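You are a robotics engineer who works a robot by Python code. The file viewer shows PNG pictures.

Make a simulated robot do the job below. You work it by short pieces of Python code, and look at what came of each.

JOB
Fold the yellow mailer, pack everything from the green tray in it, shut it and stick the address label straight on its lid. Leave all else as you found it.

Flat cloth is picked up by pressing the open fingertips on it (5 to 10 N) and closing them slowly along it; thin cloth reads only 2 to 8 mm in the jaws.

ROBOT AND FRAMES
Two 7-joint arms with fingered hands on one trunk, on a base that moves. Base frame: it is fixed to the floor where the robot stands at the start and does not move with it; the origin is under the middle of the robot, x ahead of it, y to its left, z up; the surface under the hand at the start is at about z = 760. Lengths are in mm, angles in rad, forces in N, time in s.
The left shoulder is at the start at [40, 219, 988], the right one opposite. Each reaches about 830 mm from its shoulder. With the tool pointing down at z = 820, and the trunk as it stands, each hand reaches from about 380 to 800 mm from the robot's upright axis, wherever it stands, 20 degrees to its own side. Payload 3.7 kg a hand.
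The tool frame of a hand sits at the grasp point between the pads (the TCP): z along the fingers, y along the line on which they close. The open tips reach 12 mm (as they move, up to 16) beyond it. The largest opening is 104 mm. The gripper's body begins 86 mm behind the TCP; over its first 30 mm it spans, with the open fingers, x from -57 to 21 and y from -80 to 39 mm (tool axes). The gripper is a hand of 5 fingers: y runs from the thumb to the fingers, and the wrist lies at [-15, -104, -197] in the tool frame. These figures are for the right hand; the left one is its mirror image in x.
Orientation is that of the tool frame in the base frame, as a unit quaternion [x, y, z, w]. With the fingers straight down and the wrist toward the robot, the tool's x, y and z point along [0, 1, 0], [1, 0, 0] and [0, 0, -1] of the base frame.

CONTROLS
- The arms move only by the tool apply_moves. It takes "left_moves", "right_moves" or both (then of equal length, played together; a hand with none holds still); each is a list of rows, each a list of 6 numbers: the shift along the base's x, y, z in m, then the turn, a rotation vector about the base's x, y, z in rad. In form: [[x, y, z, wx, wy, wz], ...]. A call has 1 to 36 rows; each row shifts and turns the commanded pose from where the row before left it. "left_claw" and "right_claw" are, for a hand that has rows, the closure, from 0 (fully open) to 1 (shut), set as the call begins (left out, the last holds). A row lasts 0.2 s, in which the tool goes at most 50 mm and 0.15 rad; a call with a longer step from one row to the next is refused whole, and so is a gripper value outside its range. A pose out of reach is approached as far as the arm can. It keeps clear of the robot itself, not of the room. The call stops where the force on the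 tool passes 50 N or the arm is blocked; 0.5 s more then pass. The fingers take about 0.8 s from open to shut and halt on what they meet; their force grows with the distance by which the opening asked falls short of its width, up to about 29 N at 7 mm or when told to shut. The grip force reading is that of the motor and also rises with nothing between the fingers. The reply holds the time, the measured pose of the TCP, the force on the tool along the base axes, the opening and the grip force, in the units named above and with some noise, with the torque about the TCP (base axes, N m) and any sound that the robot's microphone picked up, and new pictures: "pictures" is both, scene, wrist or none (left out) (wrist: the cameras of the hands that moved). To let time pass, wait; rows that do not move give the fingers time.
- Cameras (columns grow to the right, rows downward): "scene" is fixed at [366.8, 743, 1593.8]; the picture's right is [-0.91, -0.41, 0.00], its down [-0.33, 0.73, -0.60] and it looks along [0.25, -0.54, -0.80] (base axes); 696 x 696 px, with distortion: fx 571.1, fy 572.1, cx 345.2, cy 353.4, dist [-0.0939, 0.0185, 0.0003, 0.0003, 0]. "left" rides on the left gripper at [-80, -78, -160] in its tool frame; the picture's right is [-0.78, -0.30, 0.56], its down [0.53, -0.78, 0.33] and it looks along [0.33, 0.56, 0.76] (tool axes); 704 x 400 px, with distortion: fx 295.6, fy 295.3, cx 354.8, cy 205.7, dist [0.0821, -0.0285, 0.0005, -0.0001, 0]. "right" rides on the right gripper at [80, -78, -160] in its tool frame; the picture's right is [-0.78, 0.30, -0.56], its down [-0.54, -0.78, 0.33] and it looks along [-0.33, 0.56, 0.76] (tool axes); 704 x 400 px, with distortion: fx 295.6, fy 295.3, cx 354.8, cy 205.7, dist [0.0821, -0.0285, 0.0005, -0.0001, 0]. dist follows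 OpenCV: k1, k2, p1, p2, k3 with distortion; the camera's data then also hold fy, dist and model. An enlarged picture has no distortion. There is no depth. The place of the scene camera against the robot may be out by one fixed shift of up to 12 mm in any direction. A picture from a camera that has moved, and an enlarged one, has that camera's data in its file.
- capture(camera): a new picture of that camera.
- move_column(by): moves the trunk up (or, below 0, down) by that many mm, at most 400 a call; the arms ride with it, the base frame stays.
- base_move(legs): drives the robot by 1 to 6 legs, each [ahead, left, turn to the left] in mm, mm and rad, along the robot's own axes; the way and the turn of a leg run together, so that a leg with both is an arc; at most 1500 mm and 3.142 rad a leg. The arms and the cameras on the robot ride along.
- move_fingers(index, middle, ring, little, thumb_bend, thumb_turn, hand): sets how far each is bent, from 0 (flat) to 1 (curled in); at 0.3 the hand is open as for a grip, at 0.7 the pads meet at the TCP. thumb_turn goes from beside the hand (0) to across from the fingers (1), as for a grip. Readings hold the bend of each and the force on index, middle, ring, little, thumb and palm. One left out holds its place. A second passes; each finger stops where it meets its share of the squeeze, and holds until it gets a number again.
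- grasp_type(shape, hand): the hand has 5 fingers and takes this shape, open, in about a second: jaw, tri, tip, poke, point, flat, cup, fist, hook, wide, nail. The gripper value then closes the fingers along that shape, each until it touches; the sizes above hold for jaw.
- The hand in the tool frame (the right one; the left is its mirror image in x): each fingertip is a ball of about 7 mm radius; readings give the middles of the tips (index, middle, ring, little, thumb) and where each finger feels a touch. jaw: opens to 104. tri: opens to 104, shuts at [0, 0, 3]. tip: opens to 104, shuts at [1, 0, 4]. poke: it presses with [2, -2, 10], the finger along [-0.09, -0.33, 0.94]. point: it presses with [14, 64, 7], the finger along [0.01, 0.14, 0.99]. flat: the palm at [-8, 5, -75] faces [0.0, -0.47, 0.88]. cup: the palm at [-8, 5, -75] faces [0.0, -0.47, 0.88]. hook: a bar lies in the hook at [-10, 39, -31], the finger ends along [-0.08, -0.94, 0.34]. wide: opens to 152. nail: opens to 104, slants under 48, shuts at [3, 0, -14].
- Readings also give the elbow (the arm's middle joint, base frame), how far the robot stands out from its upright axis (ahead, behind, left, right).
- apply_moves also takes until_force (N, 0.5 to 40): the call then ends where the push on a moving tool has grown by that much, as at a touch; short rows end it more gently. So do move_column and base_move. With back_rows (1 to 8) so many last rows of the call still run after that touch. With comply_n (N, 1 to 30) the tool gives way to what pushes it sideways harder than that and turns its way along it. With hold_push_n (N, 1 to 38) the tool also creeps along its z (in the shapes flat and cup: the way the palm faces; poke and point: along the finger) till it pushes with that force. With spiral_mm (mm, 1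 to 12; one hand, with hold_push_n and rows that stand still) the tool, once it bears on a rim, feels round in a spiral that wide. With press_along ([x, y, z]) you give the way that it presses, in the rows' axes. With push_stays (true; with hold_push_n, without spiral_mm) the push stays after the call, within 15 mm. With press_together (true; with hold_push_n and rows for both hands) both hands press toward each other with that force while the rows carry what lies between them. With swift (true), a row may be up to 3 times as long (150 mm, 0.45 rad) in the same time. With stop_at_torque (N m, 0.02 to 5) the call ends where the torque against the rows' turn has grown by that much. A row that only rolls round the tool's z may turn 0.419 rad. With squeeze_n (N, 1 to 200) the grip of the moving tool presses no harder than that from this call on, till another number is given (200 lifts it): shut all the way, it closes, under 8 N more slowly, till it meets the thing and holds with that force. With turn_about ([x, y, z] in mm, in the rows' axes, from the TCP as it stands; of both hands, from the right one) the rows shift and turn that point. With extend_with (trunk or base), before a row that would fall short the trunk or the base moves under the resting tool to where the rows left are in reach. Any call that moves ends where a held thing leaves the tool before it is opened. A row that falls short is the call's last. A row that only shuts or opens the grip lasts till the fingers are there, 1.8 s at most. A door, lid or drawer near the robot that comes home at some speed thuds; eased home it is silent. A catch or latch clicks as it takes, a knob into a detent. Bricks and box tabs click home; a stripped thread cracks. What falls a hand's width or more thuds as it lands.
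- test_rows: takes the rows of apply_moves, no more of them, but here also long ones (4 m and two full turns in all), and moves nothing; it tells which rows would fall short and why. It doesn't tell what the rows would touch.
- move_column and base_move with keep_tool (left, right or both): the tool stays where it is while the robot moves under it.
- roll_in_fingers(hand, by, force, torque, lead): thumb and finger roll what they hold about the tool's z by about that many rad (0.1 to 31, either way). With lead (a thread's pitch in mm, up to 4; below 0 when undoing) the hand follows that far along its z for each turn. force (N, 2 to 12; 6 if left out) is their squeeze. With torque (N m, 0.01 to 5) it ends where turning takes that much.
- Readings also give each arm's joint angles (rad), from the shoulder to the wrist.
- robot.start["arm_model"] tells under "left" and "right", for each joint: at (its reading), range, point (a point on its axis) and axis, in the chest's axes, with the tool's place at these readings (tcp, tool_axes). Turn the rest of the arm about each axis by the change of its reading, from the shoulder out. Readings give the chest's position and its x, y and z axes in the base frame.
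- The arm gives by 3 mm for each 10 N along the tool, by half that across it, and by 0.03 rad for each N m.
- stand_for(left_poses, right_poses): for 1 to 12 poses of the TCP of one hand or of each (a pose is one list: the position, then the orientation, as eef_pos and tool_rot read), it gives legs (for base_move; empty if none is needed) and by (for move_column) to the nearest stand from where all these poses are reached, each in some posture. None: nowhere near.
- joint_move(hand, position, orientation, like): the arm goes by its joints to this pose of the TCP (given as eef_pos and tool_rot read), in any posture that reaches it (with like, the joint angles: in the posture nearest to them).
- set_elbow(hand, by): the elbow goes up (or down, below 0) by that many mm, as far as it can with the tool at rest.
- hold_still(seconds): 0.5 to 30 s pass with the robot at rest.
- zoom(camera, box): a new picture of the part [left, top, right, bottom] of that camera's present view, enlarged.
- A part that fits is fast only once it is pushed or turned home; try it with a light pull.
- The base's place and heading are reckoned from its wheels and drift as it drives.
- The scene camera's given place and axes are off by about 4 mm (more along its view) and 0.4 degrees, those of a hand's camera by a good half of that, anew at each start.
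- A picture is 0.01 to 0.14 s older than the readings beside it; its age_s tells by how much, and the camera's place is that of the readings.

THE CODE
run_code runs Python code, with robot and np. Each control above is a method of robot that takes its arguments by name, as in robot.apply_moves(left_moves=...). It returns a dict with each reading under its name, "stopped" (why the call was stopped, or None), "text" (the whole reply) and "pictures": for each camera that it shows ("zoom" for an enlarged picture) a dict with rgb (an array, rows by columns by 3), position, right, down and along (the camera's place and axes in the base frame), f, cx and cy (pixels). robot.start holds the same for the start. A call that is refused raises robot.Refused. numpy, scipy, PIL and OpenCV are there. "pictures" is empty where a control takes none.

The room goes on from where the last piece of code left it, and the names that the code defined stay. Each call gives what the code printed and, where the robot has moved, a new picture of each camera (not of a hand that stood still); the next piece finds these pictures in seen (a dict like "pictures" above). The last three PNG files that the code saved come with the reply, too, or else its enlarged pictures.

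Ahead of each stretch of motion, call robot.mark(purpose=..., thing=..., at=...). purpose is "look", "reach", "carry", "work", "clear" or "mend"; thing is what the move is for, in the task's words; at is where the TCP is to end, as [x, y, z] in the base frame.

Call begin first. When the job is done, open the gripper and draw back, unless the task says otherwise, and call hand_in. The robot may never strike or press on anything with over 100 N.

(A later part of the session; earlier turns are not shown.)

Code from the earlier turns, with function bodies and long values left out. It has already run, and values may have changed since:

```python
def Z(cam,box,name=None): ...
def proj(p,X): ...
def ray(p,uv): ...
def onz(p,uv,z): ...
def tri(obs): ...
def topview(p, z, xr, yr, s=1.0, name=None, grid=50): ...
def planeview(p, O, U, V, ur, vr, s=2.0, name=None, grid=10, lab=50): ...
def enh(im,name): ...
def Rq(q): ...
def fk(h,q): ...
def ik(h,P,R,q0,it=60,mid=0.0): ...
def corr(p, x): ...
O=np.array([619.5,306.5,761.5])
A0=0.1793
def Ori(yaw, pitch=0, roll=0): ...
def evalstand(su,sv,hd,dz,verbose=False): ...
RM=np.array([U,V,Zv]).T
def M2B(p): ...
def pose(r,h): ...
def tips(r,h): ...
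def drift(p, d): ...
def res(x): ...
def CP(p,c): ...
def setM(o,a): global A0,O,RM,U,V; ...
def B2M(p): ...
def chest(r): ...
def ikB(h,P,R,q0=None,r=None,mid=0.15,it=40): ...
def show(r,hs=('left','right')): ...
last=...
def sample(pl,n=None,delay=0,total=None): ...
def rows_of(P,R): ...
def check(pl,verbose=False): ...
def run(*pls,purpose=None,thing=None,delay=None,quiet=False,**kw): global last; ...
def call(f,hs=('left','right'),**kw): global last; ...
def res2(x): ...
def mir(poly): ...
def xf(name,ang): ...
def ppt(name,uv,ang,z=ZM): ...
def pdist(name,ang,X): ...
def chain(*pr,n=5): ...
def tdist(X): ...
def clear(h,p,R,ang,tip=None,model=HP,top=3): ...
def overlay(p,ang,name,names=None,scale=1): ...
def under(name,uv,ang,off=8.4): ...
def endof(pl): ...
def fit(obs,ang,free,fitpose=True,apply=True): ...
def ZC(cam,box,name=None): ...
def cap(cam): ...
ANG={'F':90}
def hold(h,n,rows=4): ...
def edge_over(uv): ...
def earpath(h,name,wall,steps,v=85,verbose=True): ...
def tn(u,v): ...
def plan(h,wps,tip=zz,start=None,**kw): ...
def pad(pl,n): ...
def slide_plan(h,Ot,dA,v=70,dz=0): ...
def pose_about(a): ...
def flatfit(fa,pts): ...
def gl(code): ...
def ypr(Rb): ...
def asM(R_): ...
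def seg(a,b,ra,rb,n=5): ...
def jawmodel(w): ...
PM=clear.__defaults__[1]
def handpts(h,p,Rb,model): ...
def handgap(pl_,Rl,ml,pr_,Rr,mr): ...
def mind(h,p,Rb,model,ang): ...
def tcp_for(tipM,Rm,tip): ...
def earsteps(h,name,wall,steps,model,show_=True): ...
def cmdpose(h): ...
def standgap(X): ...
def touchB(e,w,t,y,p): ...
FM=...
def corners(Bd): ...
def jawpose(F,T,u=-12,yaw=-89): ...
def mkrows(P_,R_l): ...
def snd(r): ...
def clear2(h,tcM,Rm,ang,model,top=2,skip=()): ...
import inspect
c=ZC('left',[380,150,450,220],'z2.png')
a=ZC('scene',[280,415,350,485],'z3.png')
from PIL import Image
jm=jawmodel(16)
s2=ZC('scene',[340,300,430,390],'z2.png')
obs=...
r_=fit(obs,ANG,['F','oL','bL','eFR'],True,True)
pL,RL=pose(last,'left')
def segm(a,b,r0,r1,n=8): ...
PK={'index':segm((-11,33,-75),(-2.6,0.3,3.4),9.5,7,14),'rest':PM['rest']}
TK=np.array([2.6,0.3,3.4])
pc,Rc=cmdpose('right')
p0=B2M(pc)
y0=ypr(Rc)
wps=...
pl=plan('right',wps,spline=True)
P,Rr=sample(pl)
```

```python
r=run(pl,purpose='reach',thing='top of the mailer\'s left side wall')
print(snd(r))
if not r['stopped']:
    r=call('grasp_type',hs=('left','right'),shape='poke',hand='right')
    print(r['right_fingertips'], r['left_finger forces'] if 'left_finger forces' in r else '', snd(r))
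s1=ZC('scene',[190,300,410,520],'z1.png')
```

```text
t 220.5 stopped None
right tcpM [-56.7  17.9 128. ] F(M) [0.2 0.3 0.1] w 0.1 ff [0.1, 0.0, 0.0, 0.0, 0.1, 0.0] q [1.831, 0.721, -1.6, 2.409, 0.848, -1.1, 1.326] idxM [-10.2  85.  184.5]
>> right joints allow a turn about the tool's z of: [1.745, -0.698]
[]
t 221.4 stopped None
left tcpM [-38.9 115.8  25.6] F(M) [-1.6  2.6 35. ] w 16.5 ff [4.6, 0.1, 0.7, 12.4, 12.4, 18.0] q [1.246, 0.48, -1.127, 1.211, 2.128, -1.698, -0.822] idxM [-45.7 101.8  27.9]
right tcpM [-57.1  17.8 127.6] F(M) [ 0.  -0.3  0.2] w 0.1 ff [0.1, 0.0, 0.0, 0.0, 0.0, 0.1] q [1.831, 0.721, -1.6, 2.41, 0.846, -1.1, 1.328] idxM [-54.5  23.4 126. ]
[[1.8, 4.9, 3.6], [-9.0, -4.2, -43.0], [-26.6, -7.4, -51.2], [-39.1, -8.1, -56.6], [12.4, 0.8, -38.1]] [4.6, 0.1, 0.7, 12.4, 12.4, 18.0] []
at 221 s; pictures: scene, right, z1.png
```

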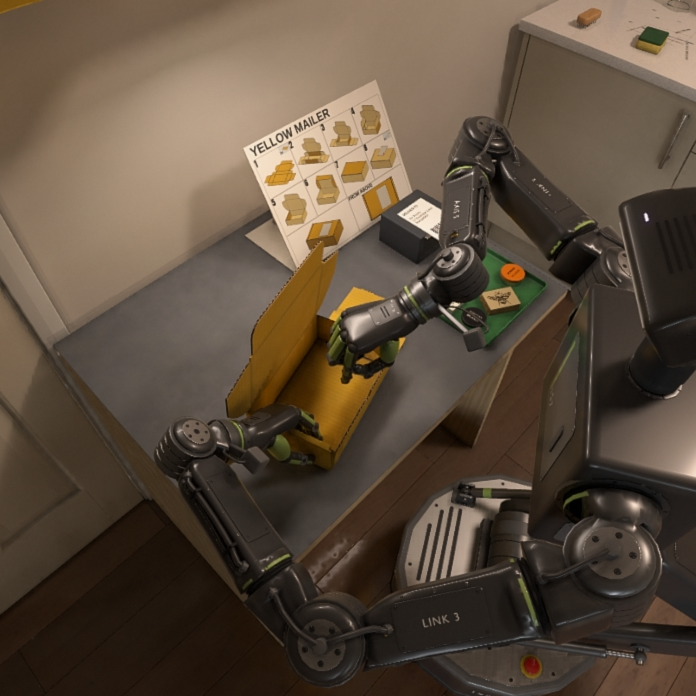

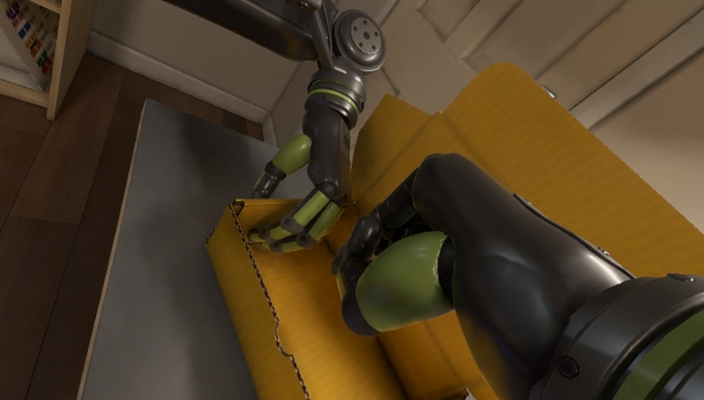

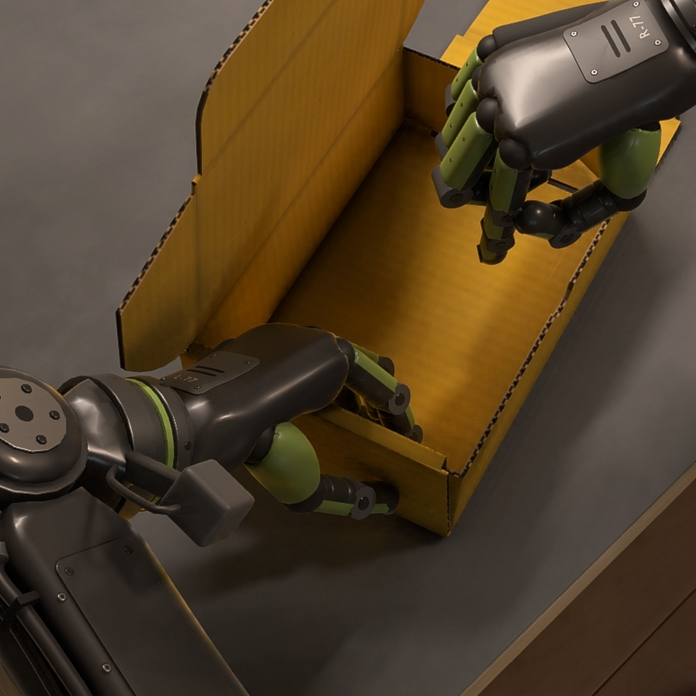

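```python
b=ZC('right',[215,180,335,260],'z1.png')
c=ZC('left',[380,150,450,220],'z2.png')
a=ZC('scene',[280,415,350,485],'z3.png')
r=robot.hold_still(seconds=0.5); last=r; print(r['right_fingertips'], r['left_touch'], r['left_finger forces'])
```

```text
[[3.1, 1.5, 2.5], [-8.4, -4.2, -47.1], [-24.0, -6.4, -54.7], [-38.4, -9.5, -62.1], [7.0, -3.1, -40.8]] [[-6.6, 9.3, 1.7], None, [28.2, 8.3, -0.8], [49.3, 16.2, -75.0], [-5.2, 0.1, 1.7]] [4.8, 0.0, 0.7, 12.3, 12.4, 17.9]
at 222 s; pictures: scene, z1.png, z2.png, z3.png
```

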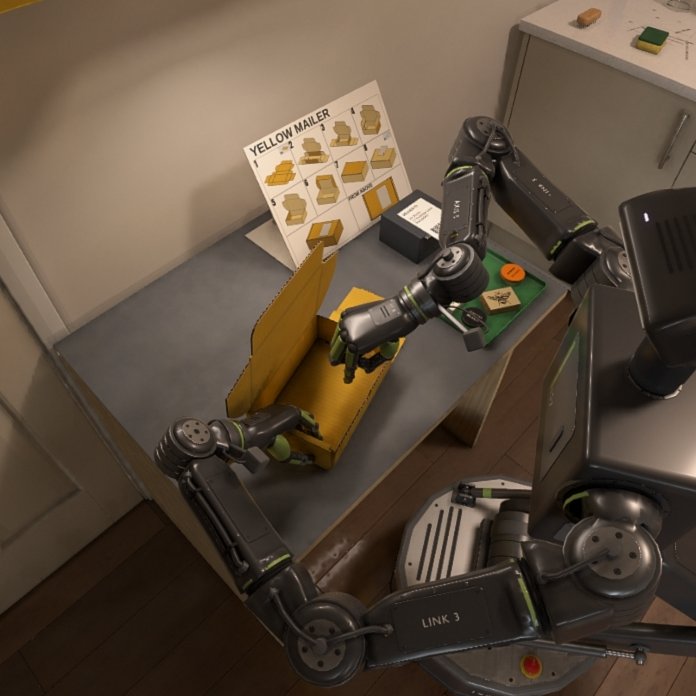

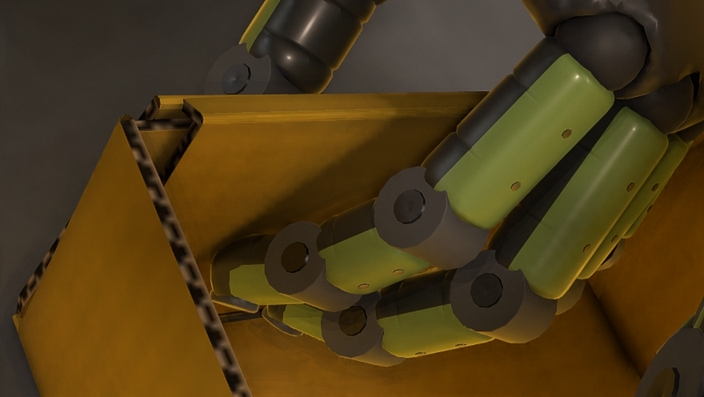

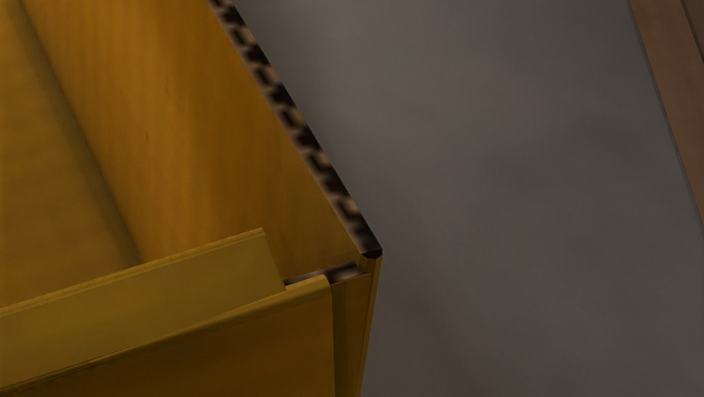

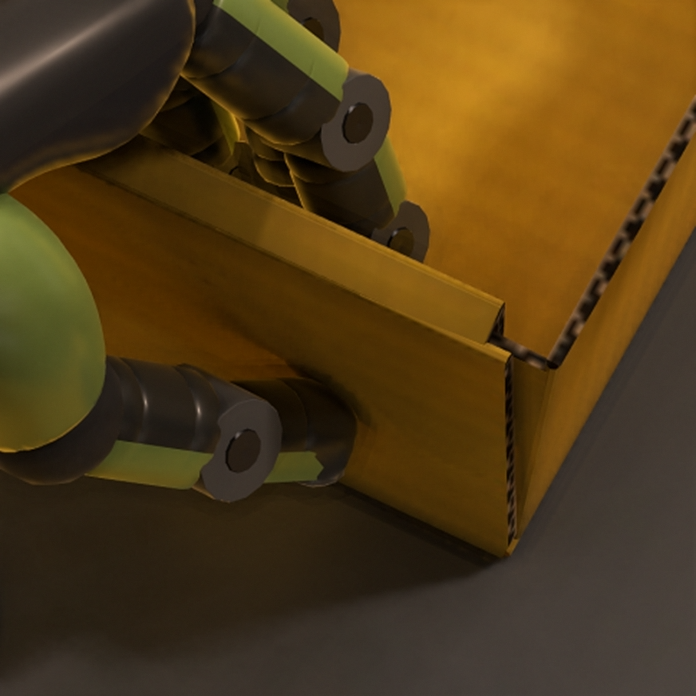

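```python
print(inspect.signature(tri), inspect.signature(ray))
def tri2(*pp):
    A=np.zeros((3,3)); bb=np.zeros(3); L=[]
    for p,px in pp:
        o=np.array(p['position']); 
        d=np.array(ray(p,np.array(px,float))).reshape(-1)[-3:]
        d=d/np.linalg.norm(d)
        Mx=np.eye(3)-np.outer(d,d); A+=Mx; bb+=Mx@o; L.append((o,Mx))
    x=np.linalg.solve(A,bb)
    return x,[round(float(np.linalg.norm(Mx@(x-o))),1) for o,Mx in L]
print(ray(b,np.array([187,99.])))
for nm,pb,pc_,pa in [('outer',(187,99),(286,288),(488,341)),('inner',(203,114),(264,230),(503,303)),('wall top',(157,97),(327,276),(508,355)),('F top',(126,118),(371,254),(552,364))]:
    x,e=tri2((b,pb),(c,pc_),(a,pa)); print(nm,B2M(x),e)
    x,e=tri2((b,pb),(a,pa)); print('   r+s',B2M(x),e)
    x,e=tri2((b,pb),(c,pc_)); print('   r+l',B2M(x),e)
pL,RL=pose(last,'left')
print([B2M(pL+RL@np.array(t)) for t in last['left_touch'] if t is not None])
```

```text
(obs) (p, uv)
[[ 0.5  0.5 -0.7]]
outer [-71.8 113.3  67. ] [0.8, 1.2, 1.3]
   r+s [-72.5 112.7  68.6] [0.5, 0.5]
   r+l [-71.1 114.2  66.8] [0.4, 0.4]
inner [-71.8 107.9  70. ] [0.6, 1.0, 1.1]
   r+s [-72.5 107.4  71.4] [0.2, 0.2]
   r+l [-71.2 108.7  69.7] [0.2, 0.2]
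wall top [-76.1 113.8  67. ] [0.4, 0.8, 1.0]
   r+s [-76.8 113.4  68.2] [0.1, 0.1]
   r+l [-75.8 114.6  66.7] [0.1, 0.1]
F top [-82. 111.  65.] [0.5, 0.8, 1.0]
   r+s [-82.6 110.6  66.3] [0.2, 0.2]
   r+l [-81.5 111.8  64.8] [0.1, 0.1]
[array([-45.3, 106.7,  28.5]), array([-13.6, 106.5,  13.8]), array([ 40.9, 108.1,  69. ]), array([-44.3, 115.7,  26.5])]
at 222 s; pictures: none, as the robot has not moved
```

```python
ANG['bL']=61; ANG['iL']=118
TK=np.array([2.8,0.8,3.0])
wps=[((-57,75,112),Ori(39,19,0),130),((-56,108.6,83),Ori(35,19,0),70)]
pl=plan('right',wps,tip=TK,spline=True)
check(pl)
P,Rr=sample(pl)
for p_,R_ in zip(P,Rr):
    Rb=R_.as_matrix()
    print(B2M(p_), mind('right',p_,Rb,PK,ANG), round(handgap(pL,RL,jm,p_,Rb,PK),1))
r=run(pl,purpose='reach',thing='top of the mailer\'s left side wall')
print(r['right_fingertips'][0])
c=ZC('left',[340,120,460,220],'z2.png')
a=ZC('scene',[270,390,360,480],'z3.png')
b=ZC('right',[230,150,400,290],'z1.png')
```

```text
right rows 7 margin 0.11 err 0.0 elbow z 1028
every row is in reach
right fingertips at the last pose, as now bent (base frame): [[568.0, 385.0, 846.0], [557.0, 364.0, 891.0], [560.0, 347.0, 898.0], [564.0, 334.0, 904.0], [551.0, 379.0, 886.0]]
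[-55.9  15.7 126.9] index/F 55 rest/tuck 68 rest/lid 70 75.3
[-56.2  29.5 125.6] index/F 53 rest/tuck 70 rest/lid 71 65.6
[-56.5  51.4 122. ] index/F 50 index/iL 65 index/bL 65 49.9
[-56.6  70.  115.5] index/F 44 index/iL 47 index/bL 47 37.9
[-56.5  80.3 109.1] index/bL 36 index/iL 36 index/F 39 31.8
[-56.3  89.6 101.4] index/iL 24 index/bL 24 index/oL 30 27.7
[-56.   98.2  93. ] index/bL 13 index/iL 13 index/oL 18 24.7
[-55.8 105.3  85.6] index/iL 4 index/bL 4 index/oL 8 17.5
t 224.1 stopped None
right tcpM [-55.4 105.8  85.3] F(M) [ 0.2 -0.5  0.1] w 0.1 ff [0.0, 0.0, 0.1, 0.0, 0.0, 0.1] q [1.754, 0.26, -1.669, 2.185, 0.691, -1.429, 1.646] idxM [-55.4 109.7  83.4]
>> right joints allow a turn about the tool's z of: [1.571, -1.047]
[3.1, 1.5, 2.5]
at 224 s; pictures: scene, right, z2.png, z3.png, z1.png
```

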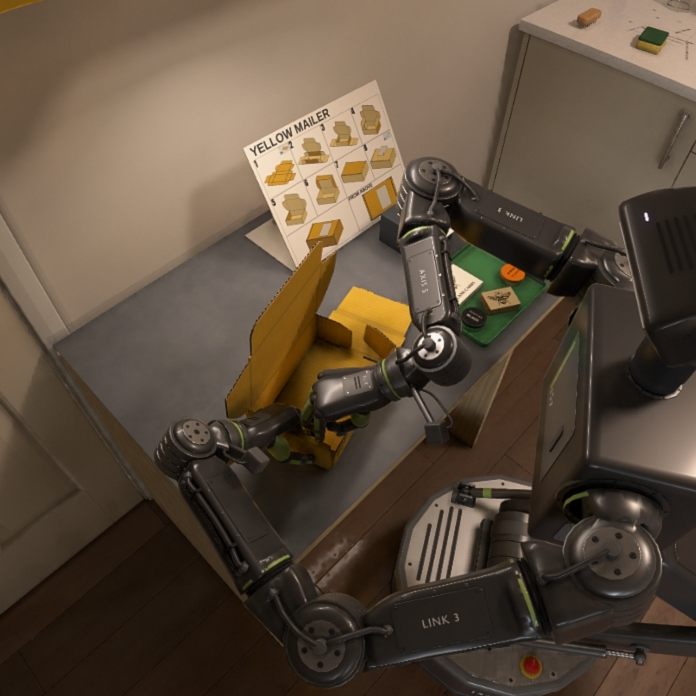

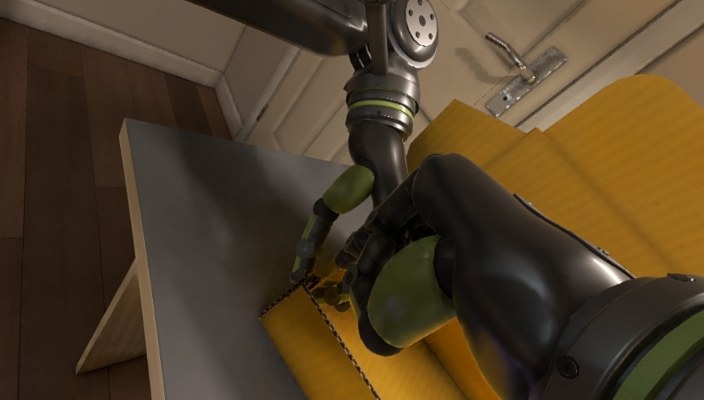

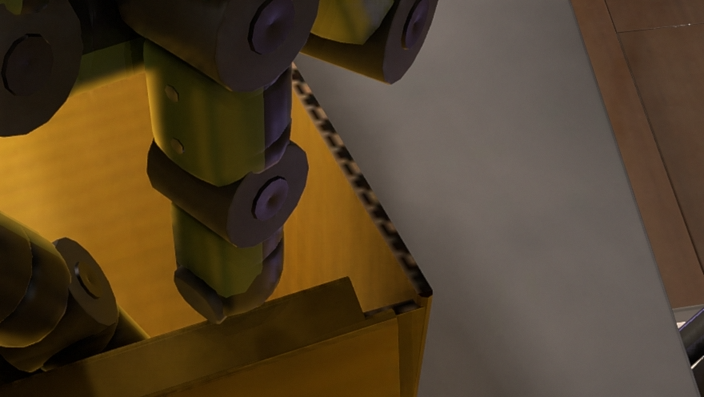

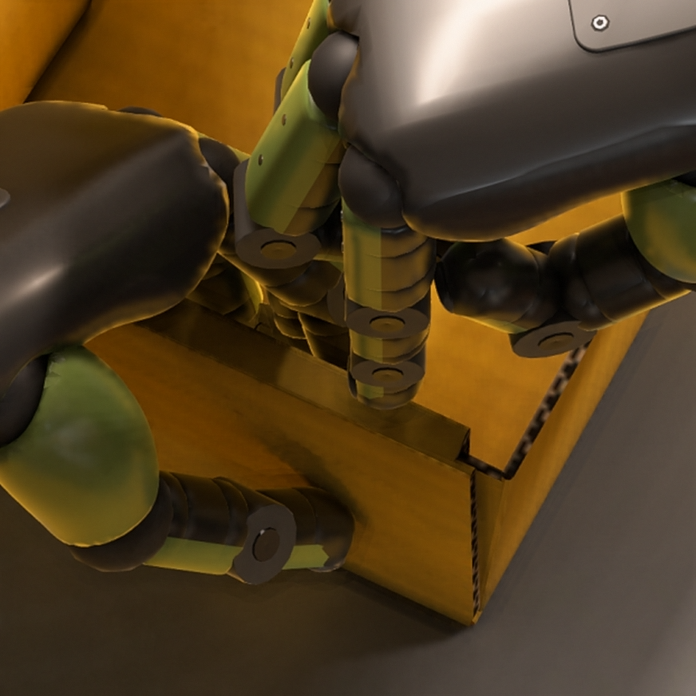

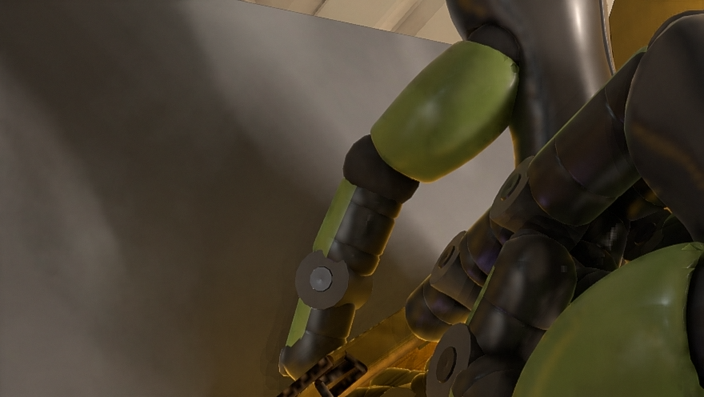

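```python
robot.mark(purpose='work',thing='left inner wall of the mailer (press its top down till the tabs click)',at=np.round(M2B((-55,105,75)),1).tolist())
r=call('apply_moves',right_moves=[[0,0,0,0,0,0]]*8,hold_push_n=25,push_stays=True)
print(snd(r)); print(r['right_fingertips'][0], r['right_touch'] if 'right_touch' in r else None, r['left_touch'])
print([l for l in r['text'].split('\n') if not l.startswith(('left_','right_'))][:12])
c=ZC('left',[340,120,460,220],'z2.png')
a=ZC('scene',[280,415,350,485],'z3.png')
b=ZC('right',[290,255,370,315],'z1.png')
```

```text
t 226.2 stopped None
left tcpM [-37.7 117.5  24.5] F(M) [ 2.3  3.4 31. ] w 16.9 ff [5.0, 0.0, 1.1, 8.8, 13.0, 17.6] q [1.243, 0.476, -1.131, 1.201, 2.124, -1.7, -0.824] idxM [-44.1 101.7  27.8]
right tcpM [-55.8 105.1  78.1] F(M) [-2.8 -1.  25.2] w 0.1 ff [24.9, 0.1, 0.0, 0.0, 0.0, 0.0] q [1.724, 0.269, -1.686, 2.196, 0.634, -1.428, 1.66] idxM [-56.1 107.2  75.4]
>> right joints allow a turn about the tool's z of: [1.571, -1.047]
[]
[1.9, -0.1, 2.9] [[-0.4, 3.2, 10.2], None, None, None, None] [[-6.0, 10.4, 1.4], None, [27.9, 8.0, -1.8], [49.2, 14.9, -75.3], [-5.2, 0.4, 1.8]]
['time: 226.2', "right joints allow a turn about the tool's z of: [1.571, -1.047]", 'trunk travel left (down, up): [-222.0, 250.0]', 'robot x, y, heading: [175.0, 242.9, 0.147]', 'stands out: [621.0, 432.0, 426.0, 349.0]', 'chest position: [169.2, 243.4, 982.6]', 'chest axes: [[0.9893, 0.1461, 0.0037], [-0.1461, 0.9893, 0.0], [-0.0036, -0.0006, 1.0]]']
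at 226 s; pictures: scene, right, z2.png, z3.png, z1.png
```

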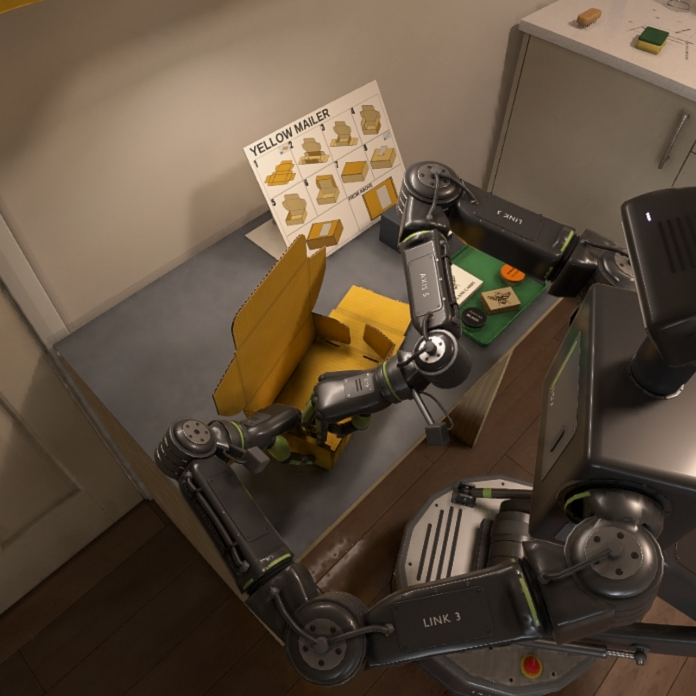

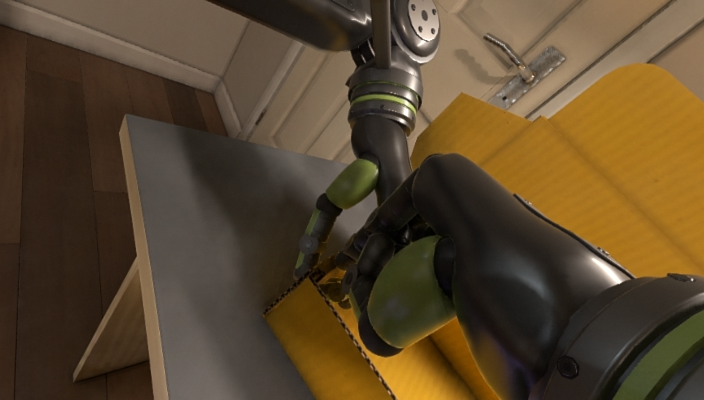

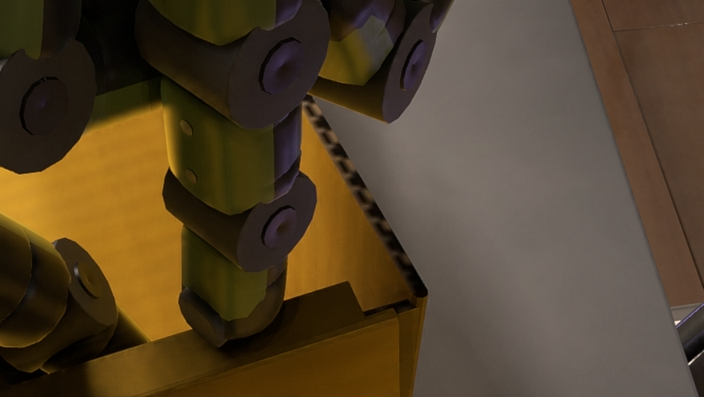

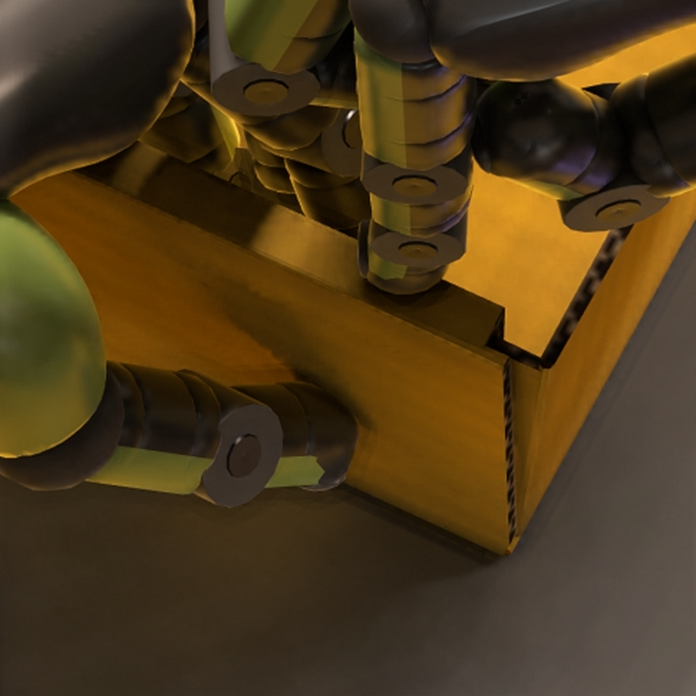

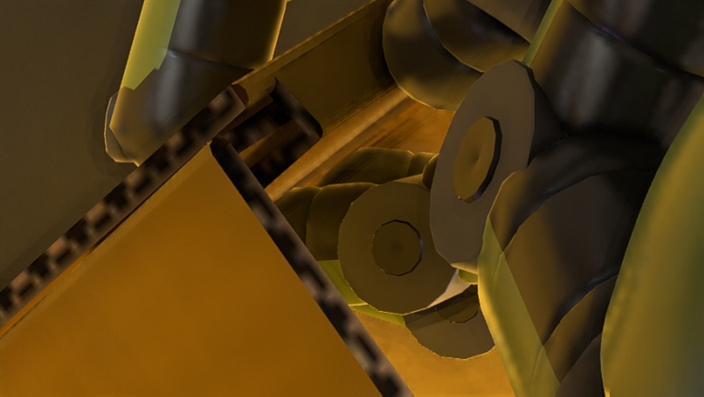

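```python
for nm,pb,pc_,pa in [('outer',(277,80),(365,319),(488,346)),('inner',(324,129),(350,282),(503,308)),('wall top',(240,86),(396,308),(506,360))]:
    x,e=tri2((b,pb),(c,pc_),(a,pa)); print(nm,B2M(x),e)
    x,e=tri2((b,pb),(a,pa)); print('   r+s',B2M(x),e)
    x,e=tri2((b,pb),(c,pc_)); print('   r+l',B2M(x),e)
pL,RL=pose(last,'left'); pR,RR=pose(last,'right')
print([B2M(pL+RL@np.array(t)) for t in last['left_touch'] if t is not None])
print([B2M(pR+RR@np.array(t)) for t in last['right_touch'] if t is not None])
print(B2M(np.array(b['position'])))
im=b['rgb'].astype(float)
Image.fromarray(np.clip((im/110.0)**0.7*255,0,255).astype(np.uint8)[40:260,160:420]).resize((1040,880),Image.BICUBIC).save('z1.png')
s1=ZC('scene',[190,220,430,480],'z2.png')
```

```text
outer [-71.4 113.7  66.3] [1.3, 1.5, 1.8]
   r+s [-73.4 113.7  69.7] [0.4, 0.4]
   r+l [-70.2 114.5  66.1] [0.9, 0.9]
inner [-71.1 107.5  67.7] [1.1, 1.4, 1.3]
   r+s [-72.6 107.4  70.3] [0.3, 0.3]
   r+l [-70.3 108.1  67.5] [1.0, 1.0]
wall top [-75.6 114.7  67. ] [0.8, 1.0, 1.3]
   r+s [-77.1 114.7  69.4] [0.0, 0.0]
   r+l [-74.9 115.3  66.9] [0.4, 0.4]
[array([-43.3, 107.2,  27.6]), array([-12.2, 108.7,  13.6]), array([ 42.3, 110.9,  67.7]), array([-43.1, 117. ,  25.5])]
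[array([-50.2, 108.6,  69.7])]
[-208.    95.4  201.9]
at 226 s; pictures: z1.png, z2.png
```

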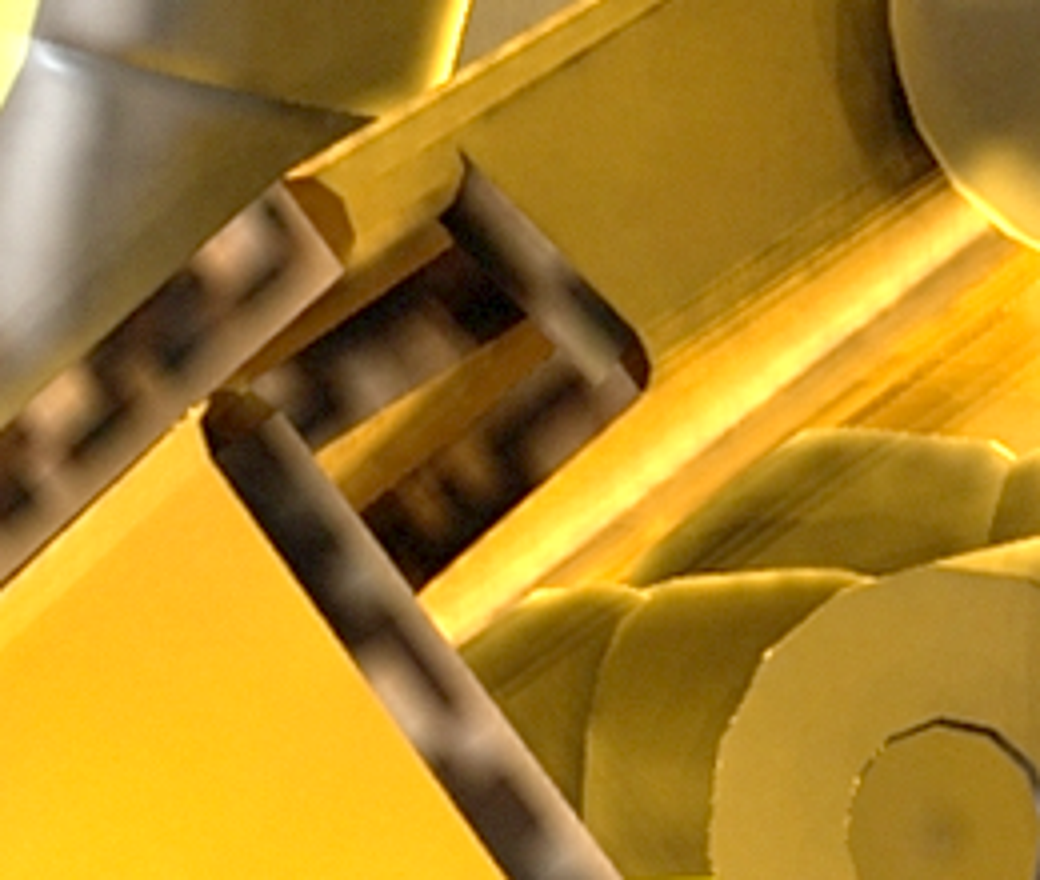

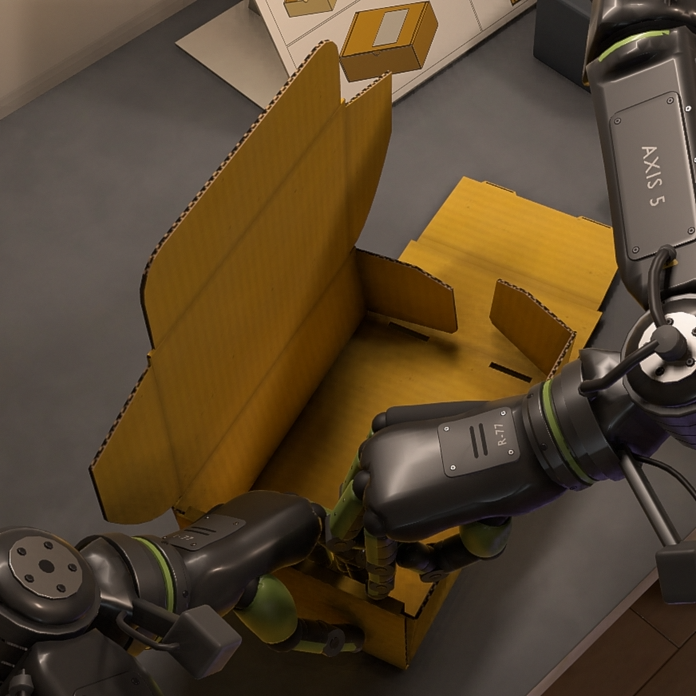

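```python
robot.mark(purpose='work',thing='left inner wall of the mailer (press it out against the ears)',at=np.round(pose(last,'left')[0],1).tolist())
r=call('apply_moves',left_moves=[[0,0,0,0,0,0]]*6,left_claw=1,squeeze_n=200)
print(snd(r)); print(r['left_gripper_force'], r['left_touch'], r['left_fingertips'])
print([l for l in r['text'].split('\n') if not l.startswith(('left_','right_'))][:12])
c=ZC('left',[340,120,460,220],'z2.png')
b=ZC('right',[290,255,370,315],'z1.png')
```

```text
t 227.9 stopped None
left tcpM [-37.8 117.8  24.4] F(M) [ 2.   2.8 32.1] w 14.7 ff [12.7, 2.7, 1.8, 10.2, 26.7, 19.3] q [1.244, 0.475, -1.131, 1.197, 2.124, -1.703, -0.827] idxM [-44.  103.3  26.3]
right tcpM [-55.4 104.9  77.7] F(M) [-2.7 -0.7 23.8] w 0.1 ff [23.8, 0.0, 0.1, 0.0, 0.0, 0.1] q [1.724, 0.269, -1.688, 2.196, 0.632, -1.428, 1.66] idxM [-55.7 107.   75. ]
>> left joints allow a turn about the tool's z of: [0.524, -3.491]
>> heard: click, click
['heard: click, click']
29.4 [[-6.3, 10.0, 2.3], [11.9, 9.4, 0.8], [26.8, 9.3, -1.3], [48.9, 15.8, -74.6], [-5.5, 1.2, 0.9]] [[-5.7, 14.4, 3.3], [10.8, 15.5, 1.9], [26.8, 14.1, 0.0], [43.8, 19.9, -13.1], [-4.6, -4.4, -0.5]]
['time: 227.9', "left joints allow a turn about the tool's z of: [0.524, -3.491]", 'trunk travel left (down, up): [-222.0, 250.0]', 'robot x, y, heading: [175.0, 242.9, 0.147]', 'stands out: [622.0, 432.0, 426.0, 349.0]', 'chest position: [169.4, 243.5, 982.6]', 'chest axes: [[0.9893, 0.1461, 0.0035], [-0.1461, 0.9893, -0.0001], [-0.0034, -0.0004, 1.0]]', 'heard: click, click']
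at 228 s; pictures: scene, z2.png, z1.png
```

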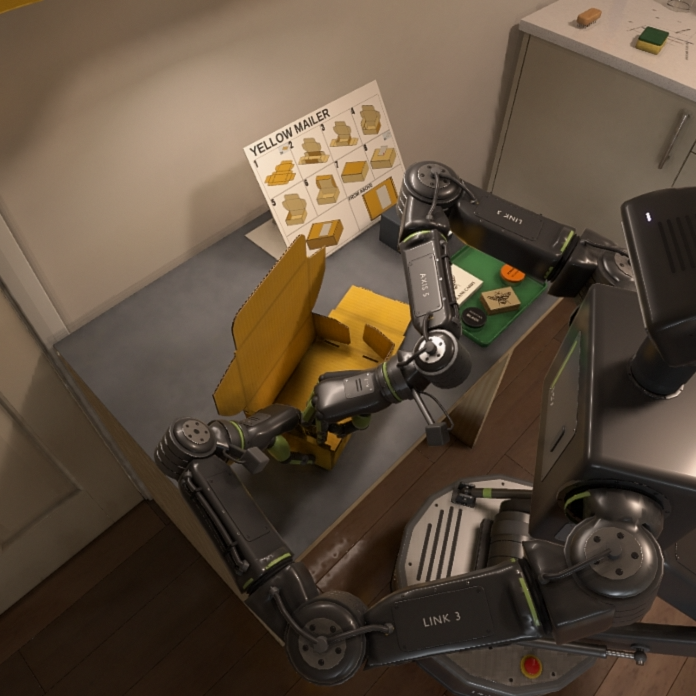

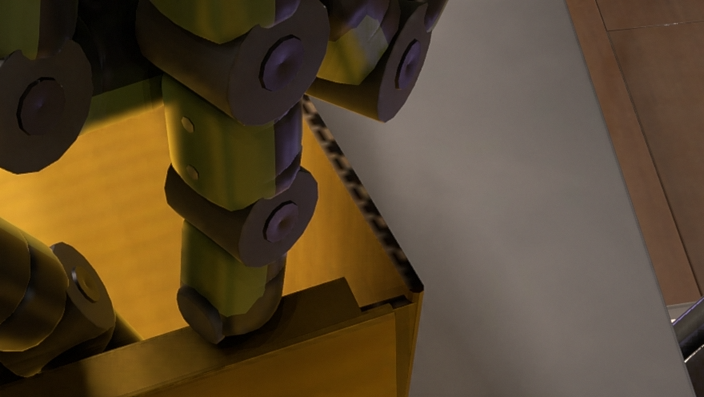

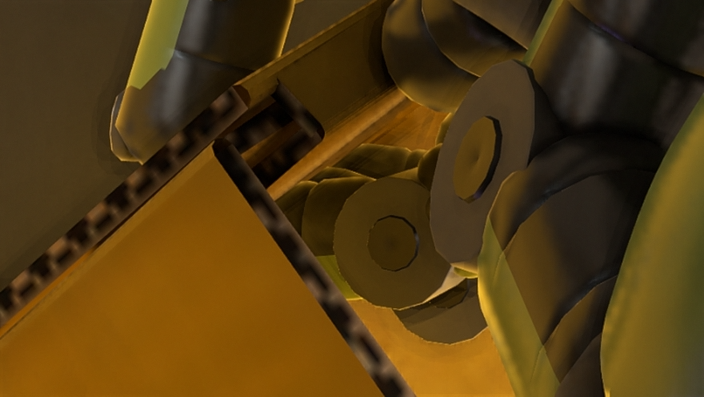

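```python
ANG['bL']=85; ANG['iL']=95
s1=ZC('scene',[190,220,430,480])
s2=ZC('scene',[295,275,425,405],'z2.png')
s3=ZC('scene',[420,220,560,360],'z3.png')
Image.fromarray(s1['rgb']).save('z1.png')
```

```text
at 228 s; pictures: z2.png, z3.png, z1.png
```

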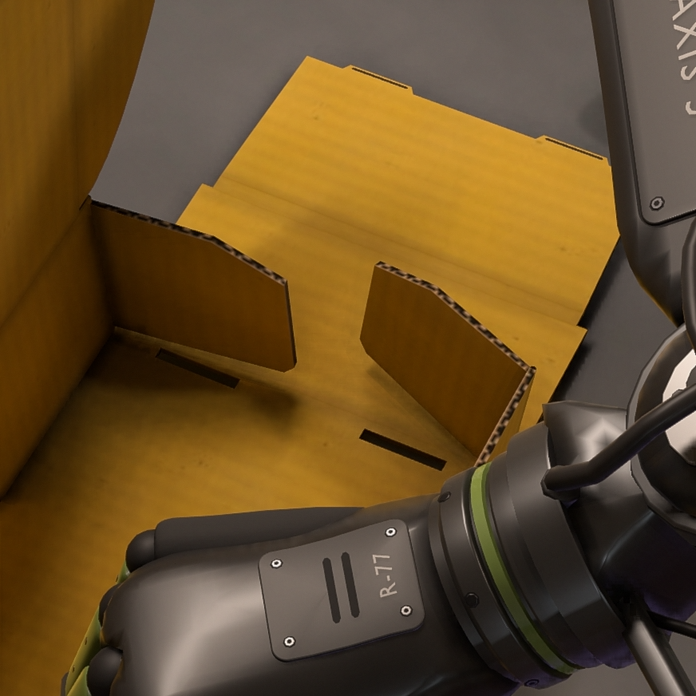

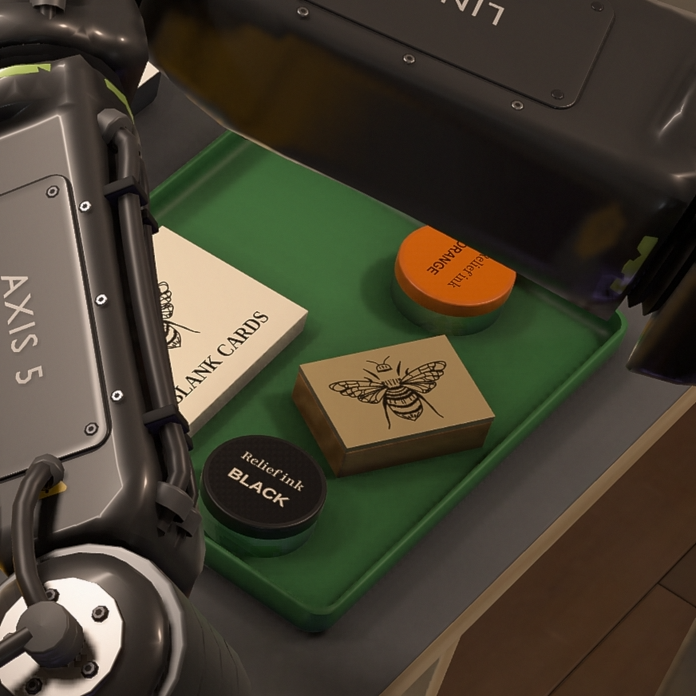

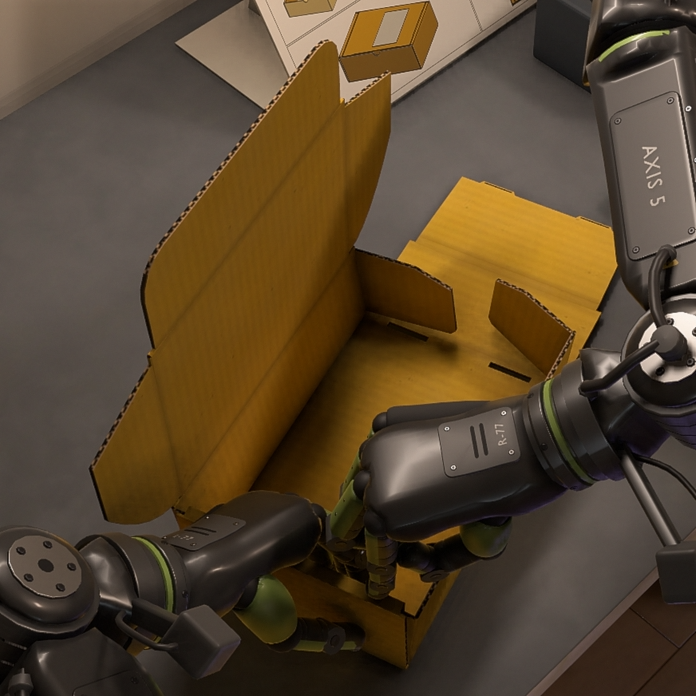

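```python
obs=[(s1,'oL',(-75.4,115.1),-2.6,(406,669)),
(s1,'F',(-142,112.4),-1.3,(415,615)),
(s2,'F',(-142,-112.4),-1.3,(532,368)),
(s2,'oR',(-75.4,-183.5),0,(586,330)),
(s2,'oR',(75.4,-183.5),0,(202,184)),
(s2,'iR',(68.5,-255.9),0,(307,56)),
(s2,'eFR',(-137.2,-157),-1.3,(436,289)),
(s2,'eFR',(-124.2,-181.8),-1.3,(377,263)),
(s2,'eFR',(-81.5,-181.8),0,(360,337)),
(s2,'eBR',(137.2,-157),-1.3,(214,237)),
(s2,'eBR',(124.2,-181.8),-1.3,(287,282)),
(s2,'eBR',(81.5,-181.8),0,(295,362)),
(s2,'B',(142.3,-112.4),-1.3,(90,198)),
(s2,'base',(-39.1,-108.75),0,(403,450)),
(s2,'base',(39.1,-108.75),0,(198,368)),
(s1,'lid',(286.6,105.1),-1.3,(150,352)),
(s1,'lid',(286.6,-105.1),-1.3,(345,102)),
(s1,'dL',(260,163.4),-1.3,(92,468)),
(s1,'dR',(260,-163.4),-1.3,(390,73)),
]
for k in ['oR','bR','iR','dR','tuck']: ANG.setdefault(k,0)
r_=fit(obs,ANG,['F','B','lid','eFR','eBR','dL','dR'],True,True)
print(O,np.degrees(A0),{k:round(v,1) for k,v in ANG.items()})
overlay(s1,ANG,'z1.png')
for nm,px,z in [('tray FL corner rim',(318,618),778),('tray FR corner rim',(628,315),778),('tray back rim a',(228,135),778),('tray back rim b',(150,198),778),('tray left rim',(205,545),778)]:
    X=onz(s3,np.array(px,float),z)[0]; print(nm,X,B2M(X))
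print(edge_over((-75,115)),edge_over((75,115)),edge_over((-75,-256)))
print(ypr(pose(last,'left')[1]), B2M(pose(last,'left')[0]))
```

```text
shift(M) [ 2.9 -1.7  0. ] turn deg 1.42 {'F': 84.4, 'B': 85.3, 'lid': 6.7, 'eFR': 68.1, 'eBR': 84.5, 'dL': -0.9, 'dR': 0.4} res mm [-0.  -1.   0.6 -0.5  0.1 -0.  -0.6  1.2 -0.3  1.4 -0.7  2.8 -0.3 -0.3  0.6  0.3  0.4  1.1  0.2 -0.1  0.1 -0.8 -0.4  0.8 -0.2 -0.3 -0.8  0.1 -0.6  0.4  0.5
  0.6  0.  -2.1  0.8 -1.7  0.5 -1.3]
[621.6 271.6 762.6] -1.5217008752979404 {'F': 84.4, 'eFL': 90, 'B': 85.3, 'lid': 6.7, 'eBL': 90, 'dL': -0.9, 'oL': 90.3, 'bL': 85, 'iL': 95, 'eFR': 68.1, 'eBR': 84.5, 'oR': 0, 'bR': 0, 'iR': 0, 'dR': 0.4, 'tuck': 0}
tray FL corner rim [397.5  55.6 778. ] [-218.3 -221.9   15.4]
tray FR corner rim [ 326.9 -149.7  778. ] [-283.5 -429.    15.4]
tray back rim a [ 508.1 -183.2  778. ] [-101.4 -457.7   15.4]
tray back rim b [ 526.3 -132.   778. ] [ -84.6 -406.    15.4]
tray left rim [446.9  39.7 778. ] [-168.5 -236.4   15.4]
(-64.3, -194.9) (-206.8, -148.1) (-180.0, -547.4)
[-94.3   9.2 -28.9] [-37.8 120.4  24.4]
at 228 s; pictures: z1.png
```

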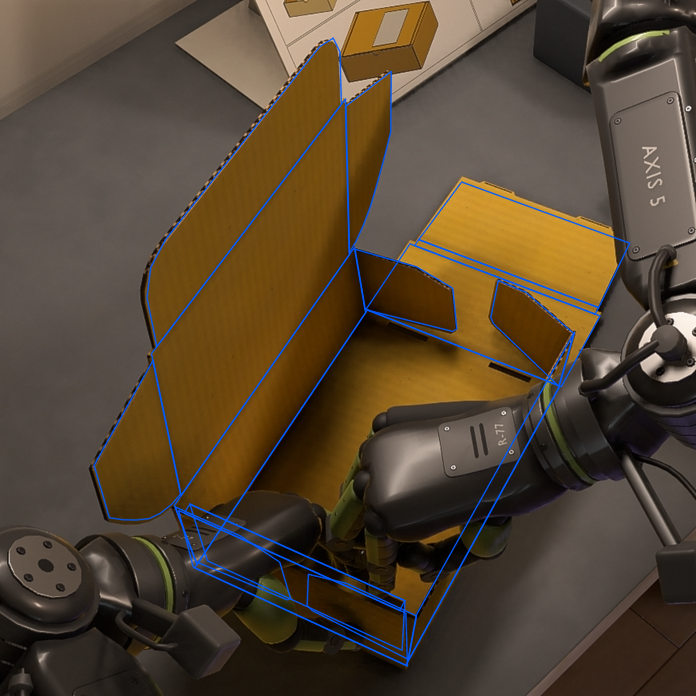

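```python
TK=np.array([2.8,0.8,3.0])
pc,Rc=cmdpose('right'); t0=B2M(pc+Rc@TK); print(t0, ypr(Rc))
wps=[((t0[0],t0[1]-3,92),Ori(36,19,0),110),((-52,50,108),Ori(42,19,0),220),((-46,-90,108),Ori(52,19,0),220),((-44,-140,88),Ori(56,19,0),150),
     ((-43,-147,62),Ori(57,19,0),100),((-43,-134,52),Ori(58,19,0),90),((-42,-105,52),Ori(59,19,0),90),((-42,-82,53),Ori(60,19,0),80)]
plR=plan('right',wps,tip=TK,spline=True)
check(plR)
P,Rr=sample(plR)
pL,RL=pose(last,'left')
for p_,R_ in zip(P,Rr):
    Rb=R_.as_matrix()
    print(B2M(p_+Rb@TK), mind('right',p_,Rb,PK,ANG), round(handgap(pL,RL,jm,p_,Rb,PK),1))
pcl,Rcl=cmdpose('left'); print(B2M(pcl),ypr(Rcl),B2M(pL),ypr(RL))
plL=plan('left',[(B2M(pL)+np.array([0,0,-1.5]),RM.T@RL,25)])
check(plL); print(len(sample(plL)[0]))
```

```text
[-55.1 110.4  60.7] [34.3 19.9  0.1]
right rows 15 margin 0.07 err 0.0 elbow z 969
every row is in reach
right fingertips at the last pose, as now bent (base frame): [[578.0, 190.0, 815.0], [577.0, 167.0, 861.0], [587.0, 154.0, 868.0], [596.0, 144.0, 874.0], [565.0, 177.0, 856.0]]
[-55.1 110.4  60.7] index/bL -8 index/iL -7 index/eFL -6 12.6
[-55.3 110.8  76.7] index/bL 0 index/iL 1 index/oL 2 16.0
[-55.  104.1  96.4] index/bL 20 index/iL 20 index/oL 22 27.2
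[-53.2  71.  107. ] index/F 41 index/bL 46 index/iL 46 35.3
[-50.9  29.3 108.7] index/F 43 index/bL 81 index/iL 81 58.3
[-48.9 -12.4 110.2] index/F 46 rest/lid 85 rest/tuck 85 90.5
[-47.2 -54.1 110.3] index/F 47 index/eFR 72 rest/lid 82 126.7
[-46.  -89.6 108. ] index/F 46 index/eFR 46 index/eBR 74 156.7
[ -45.1 -117.5  102.9] index/eFR 30 index/F 43 index/eBR 65 179.7
[ -44.1 -139.2   89. ] index/eFR 18 index/F 43 index/eBR 59 194.9
[ -43.3 -147.9   72.3] index/eFR 12 rest/F 39 index/eBR 55 198.8
[ -43.  -142.2   56.3] index/eFR 5 rest/F 26 index/oR 49 190.2
[ -42.8 -126.4   50.5] index/eFR -8 rest/F 18 rest/eBR 41 173.9
[ -42.1 -109.4   51.5] index/eFR 8 rest/F 15 rest/eBR 37 157.3
[-41.9 -93.8  52.8] rest/eFR 13 rest/F 14 rest/eBR 40 142.3
[-42. -82.  53.] rest/F 15 rest/eFR 17 rest/eBR 42 130.9
[-42.2 120.4   6.9] [-93.4   8.7 -31. ] [-37.8 120.4  24.4] [-94.3   9.2 -28.9]
left rows 4 margin 0.31 err 0.0 elbow z 892
every row is in reach
left fingertips at the last pose, as now bent (base frame): [[581.0, 379.0, 789.0], [596.0, 377.0, 781.0], [610.0, 377.0, 774.0], [631.0, 372.0, 777.0], [583.0, 397.0, 788.0]]
5
at 228 s; pictures: scene
```

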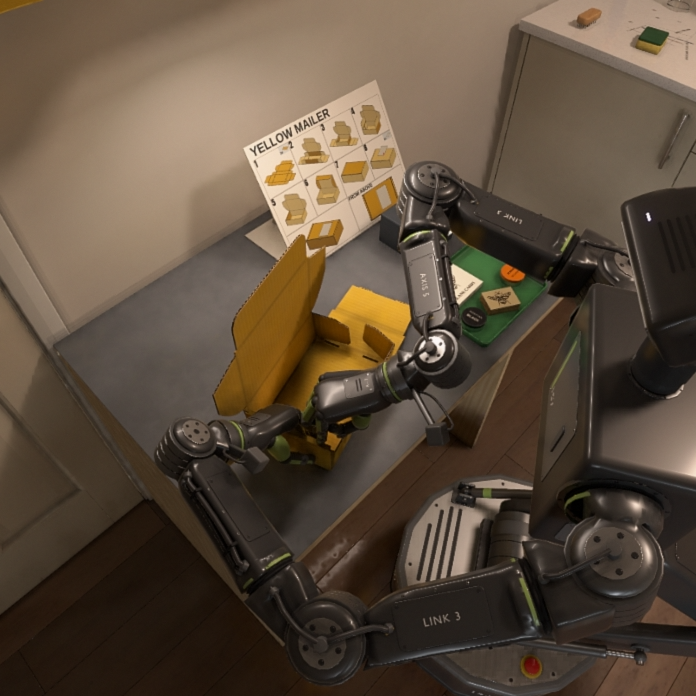

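```python
wps[4]=((-43,-149,62),Ori(57,19,0),90)
wps2=wps+[((-41,-80,72),Ori(61,20,0),70),((-36,-100,100),Ori(63,22,0),130),((-30,-140,118),Ori(66,24,0),150)]
plR=plan('right',wps2,tip=TK,spline=True)
check(plR)
r=run(plR,plL,purpose='work',thing='front right ear of the mailer (fold it in again)')
print(snd(r))
s2=ZC('scene',[295,275,425,405],'z2.png')
s1=ZC('scene',[190,220,430,480],'z1.png')
```

```text
right rows 20 margin 0.06 err 0.0 elbow z 969
every row is in reach
right fingertips at the last pose, as now bent (base frame): [[588.0, 131.0, 880.0], [588.0, 105.0, 924.0], [599.0, 93.0, 931.0], [609.0, 83.0, 936.0], [575.0, 114.0, 919.0]]
t 233.0 stopped None
right tcpM [ -29.6 -143.9  120. ] F(M) [ 0.3 -0.3 -0.8] w 0.1 ff [0.0, 0.0, 0.0, 0.0, 0.0, 0.1] q [1.808, 1.436, -1.669, 2.283, 1.859, -0.613, -0.197] idxM [ -30.9 -142.2  117.3]
left tcpM [-36.5 117.7  26.5] F(M) [ 0.2 -1.   6.9] w 14.1 ff [13.9, 3.5, 3.1, 4.8, 20.9, 9.0] q [1.243, 0.473, -1.124, 1.196, 2.128, -1.71, -0.819] idxM [-44.4 101.5  28.9]
>> left joints allow a turn about the tool's z of: [0.524, -3.665]
>> right joints allow a turn about the tool's z of: [0.698, -3.316]
[]
at 233 s; pictures: scene, right, z2.png, z1.png
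```

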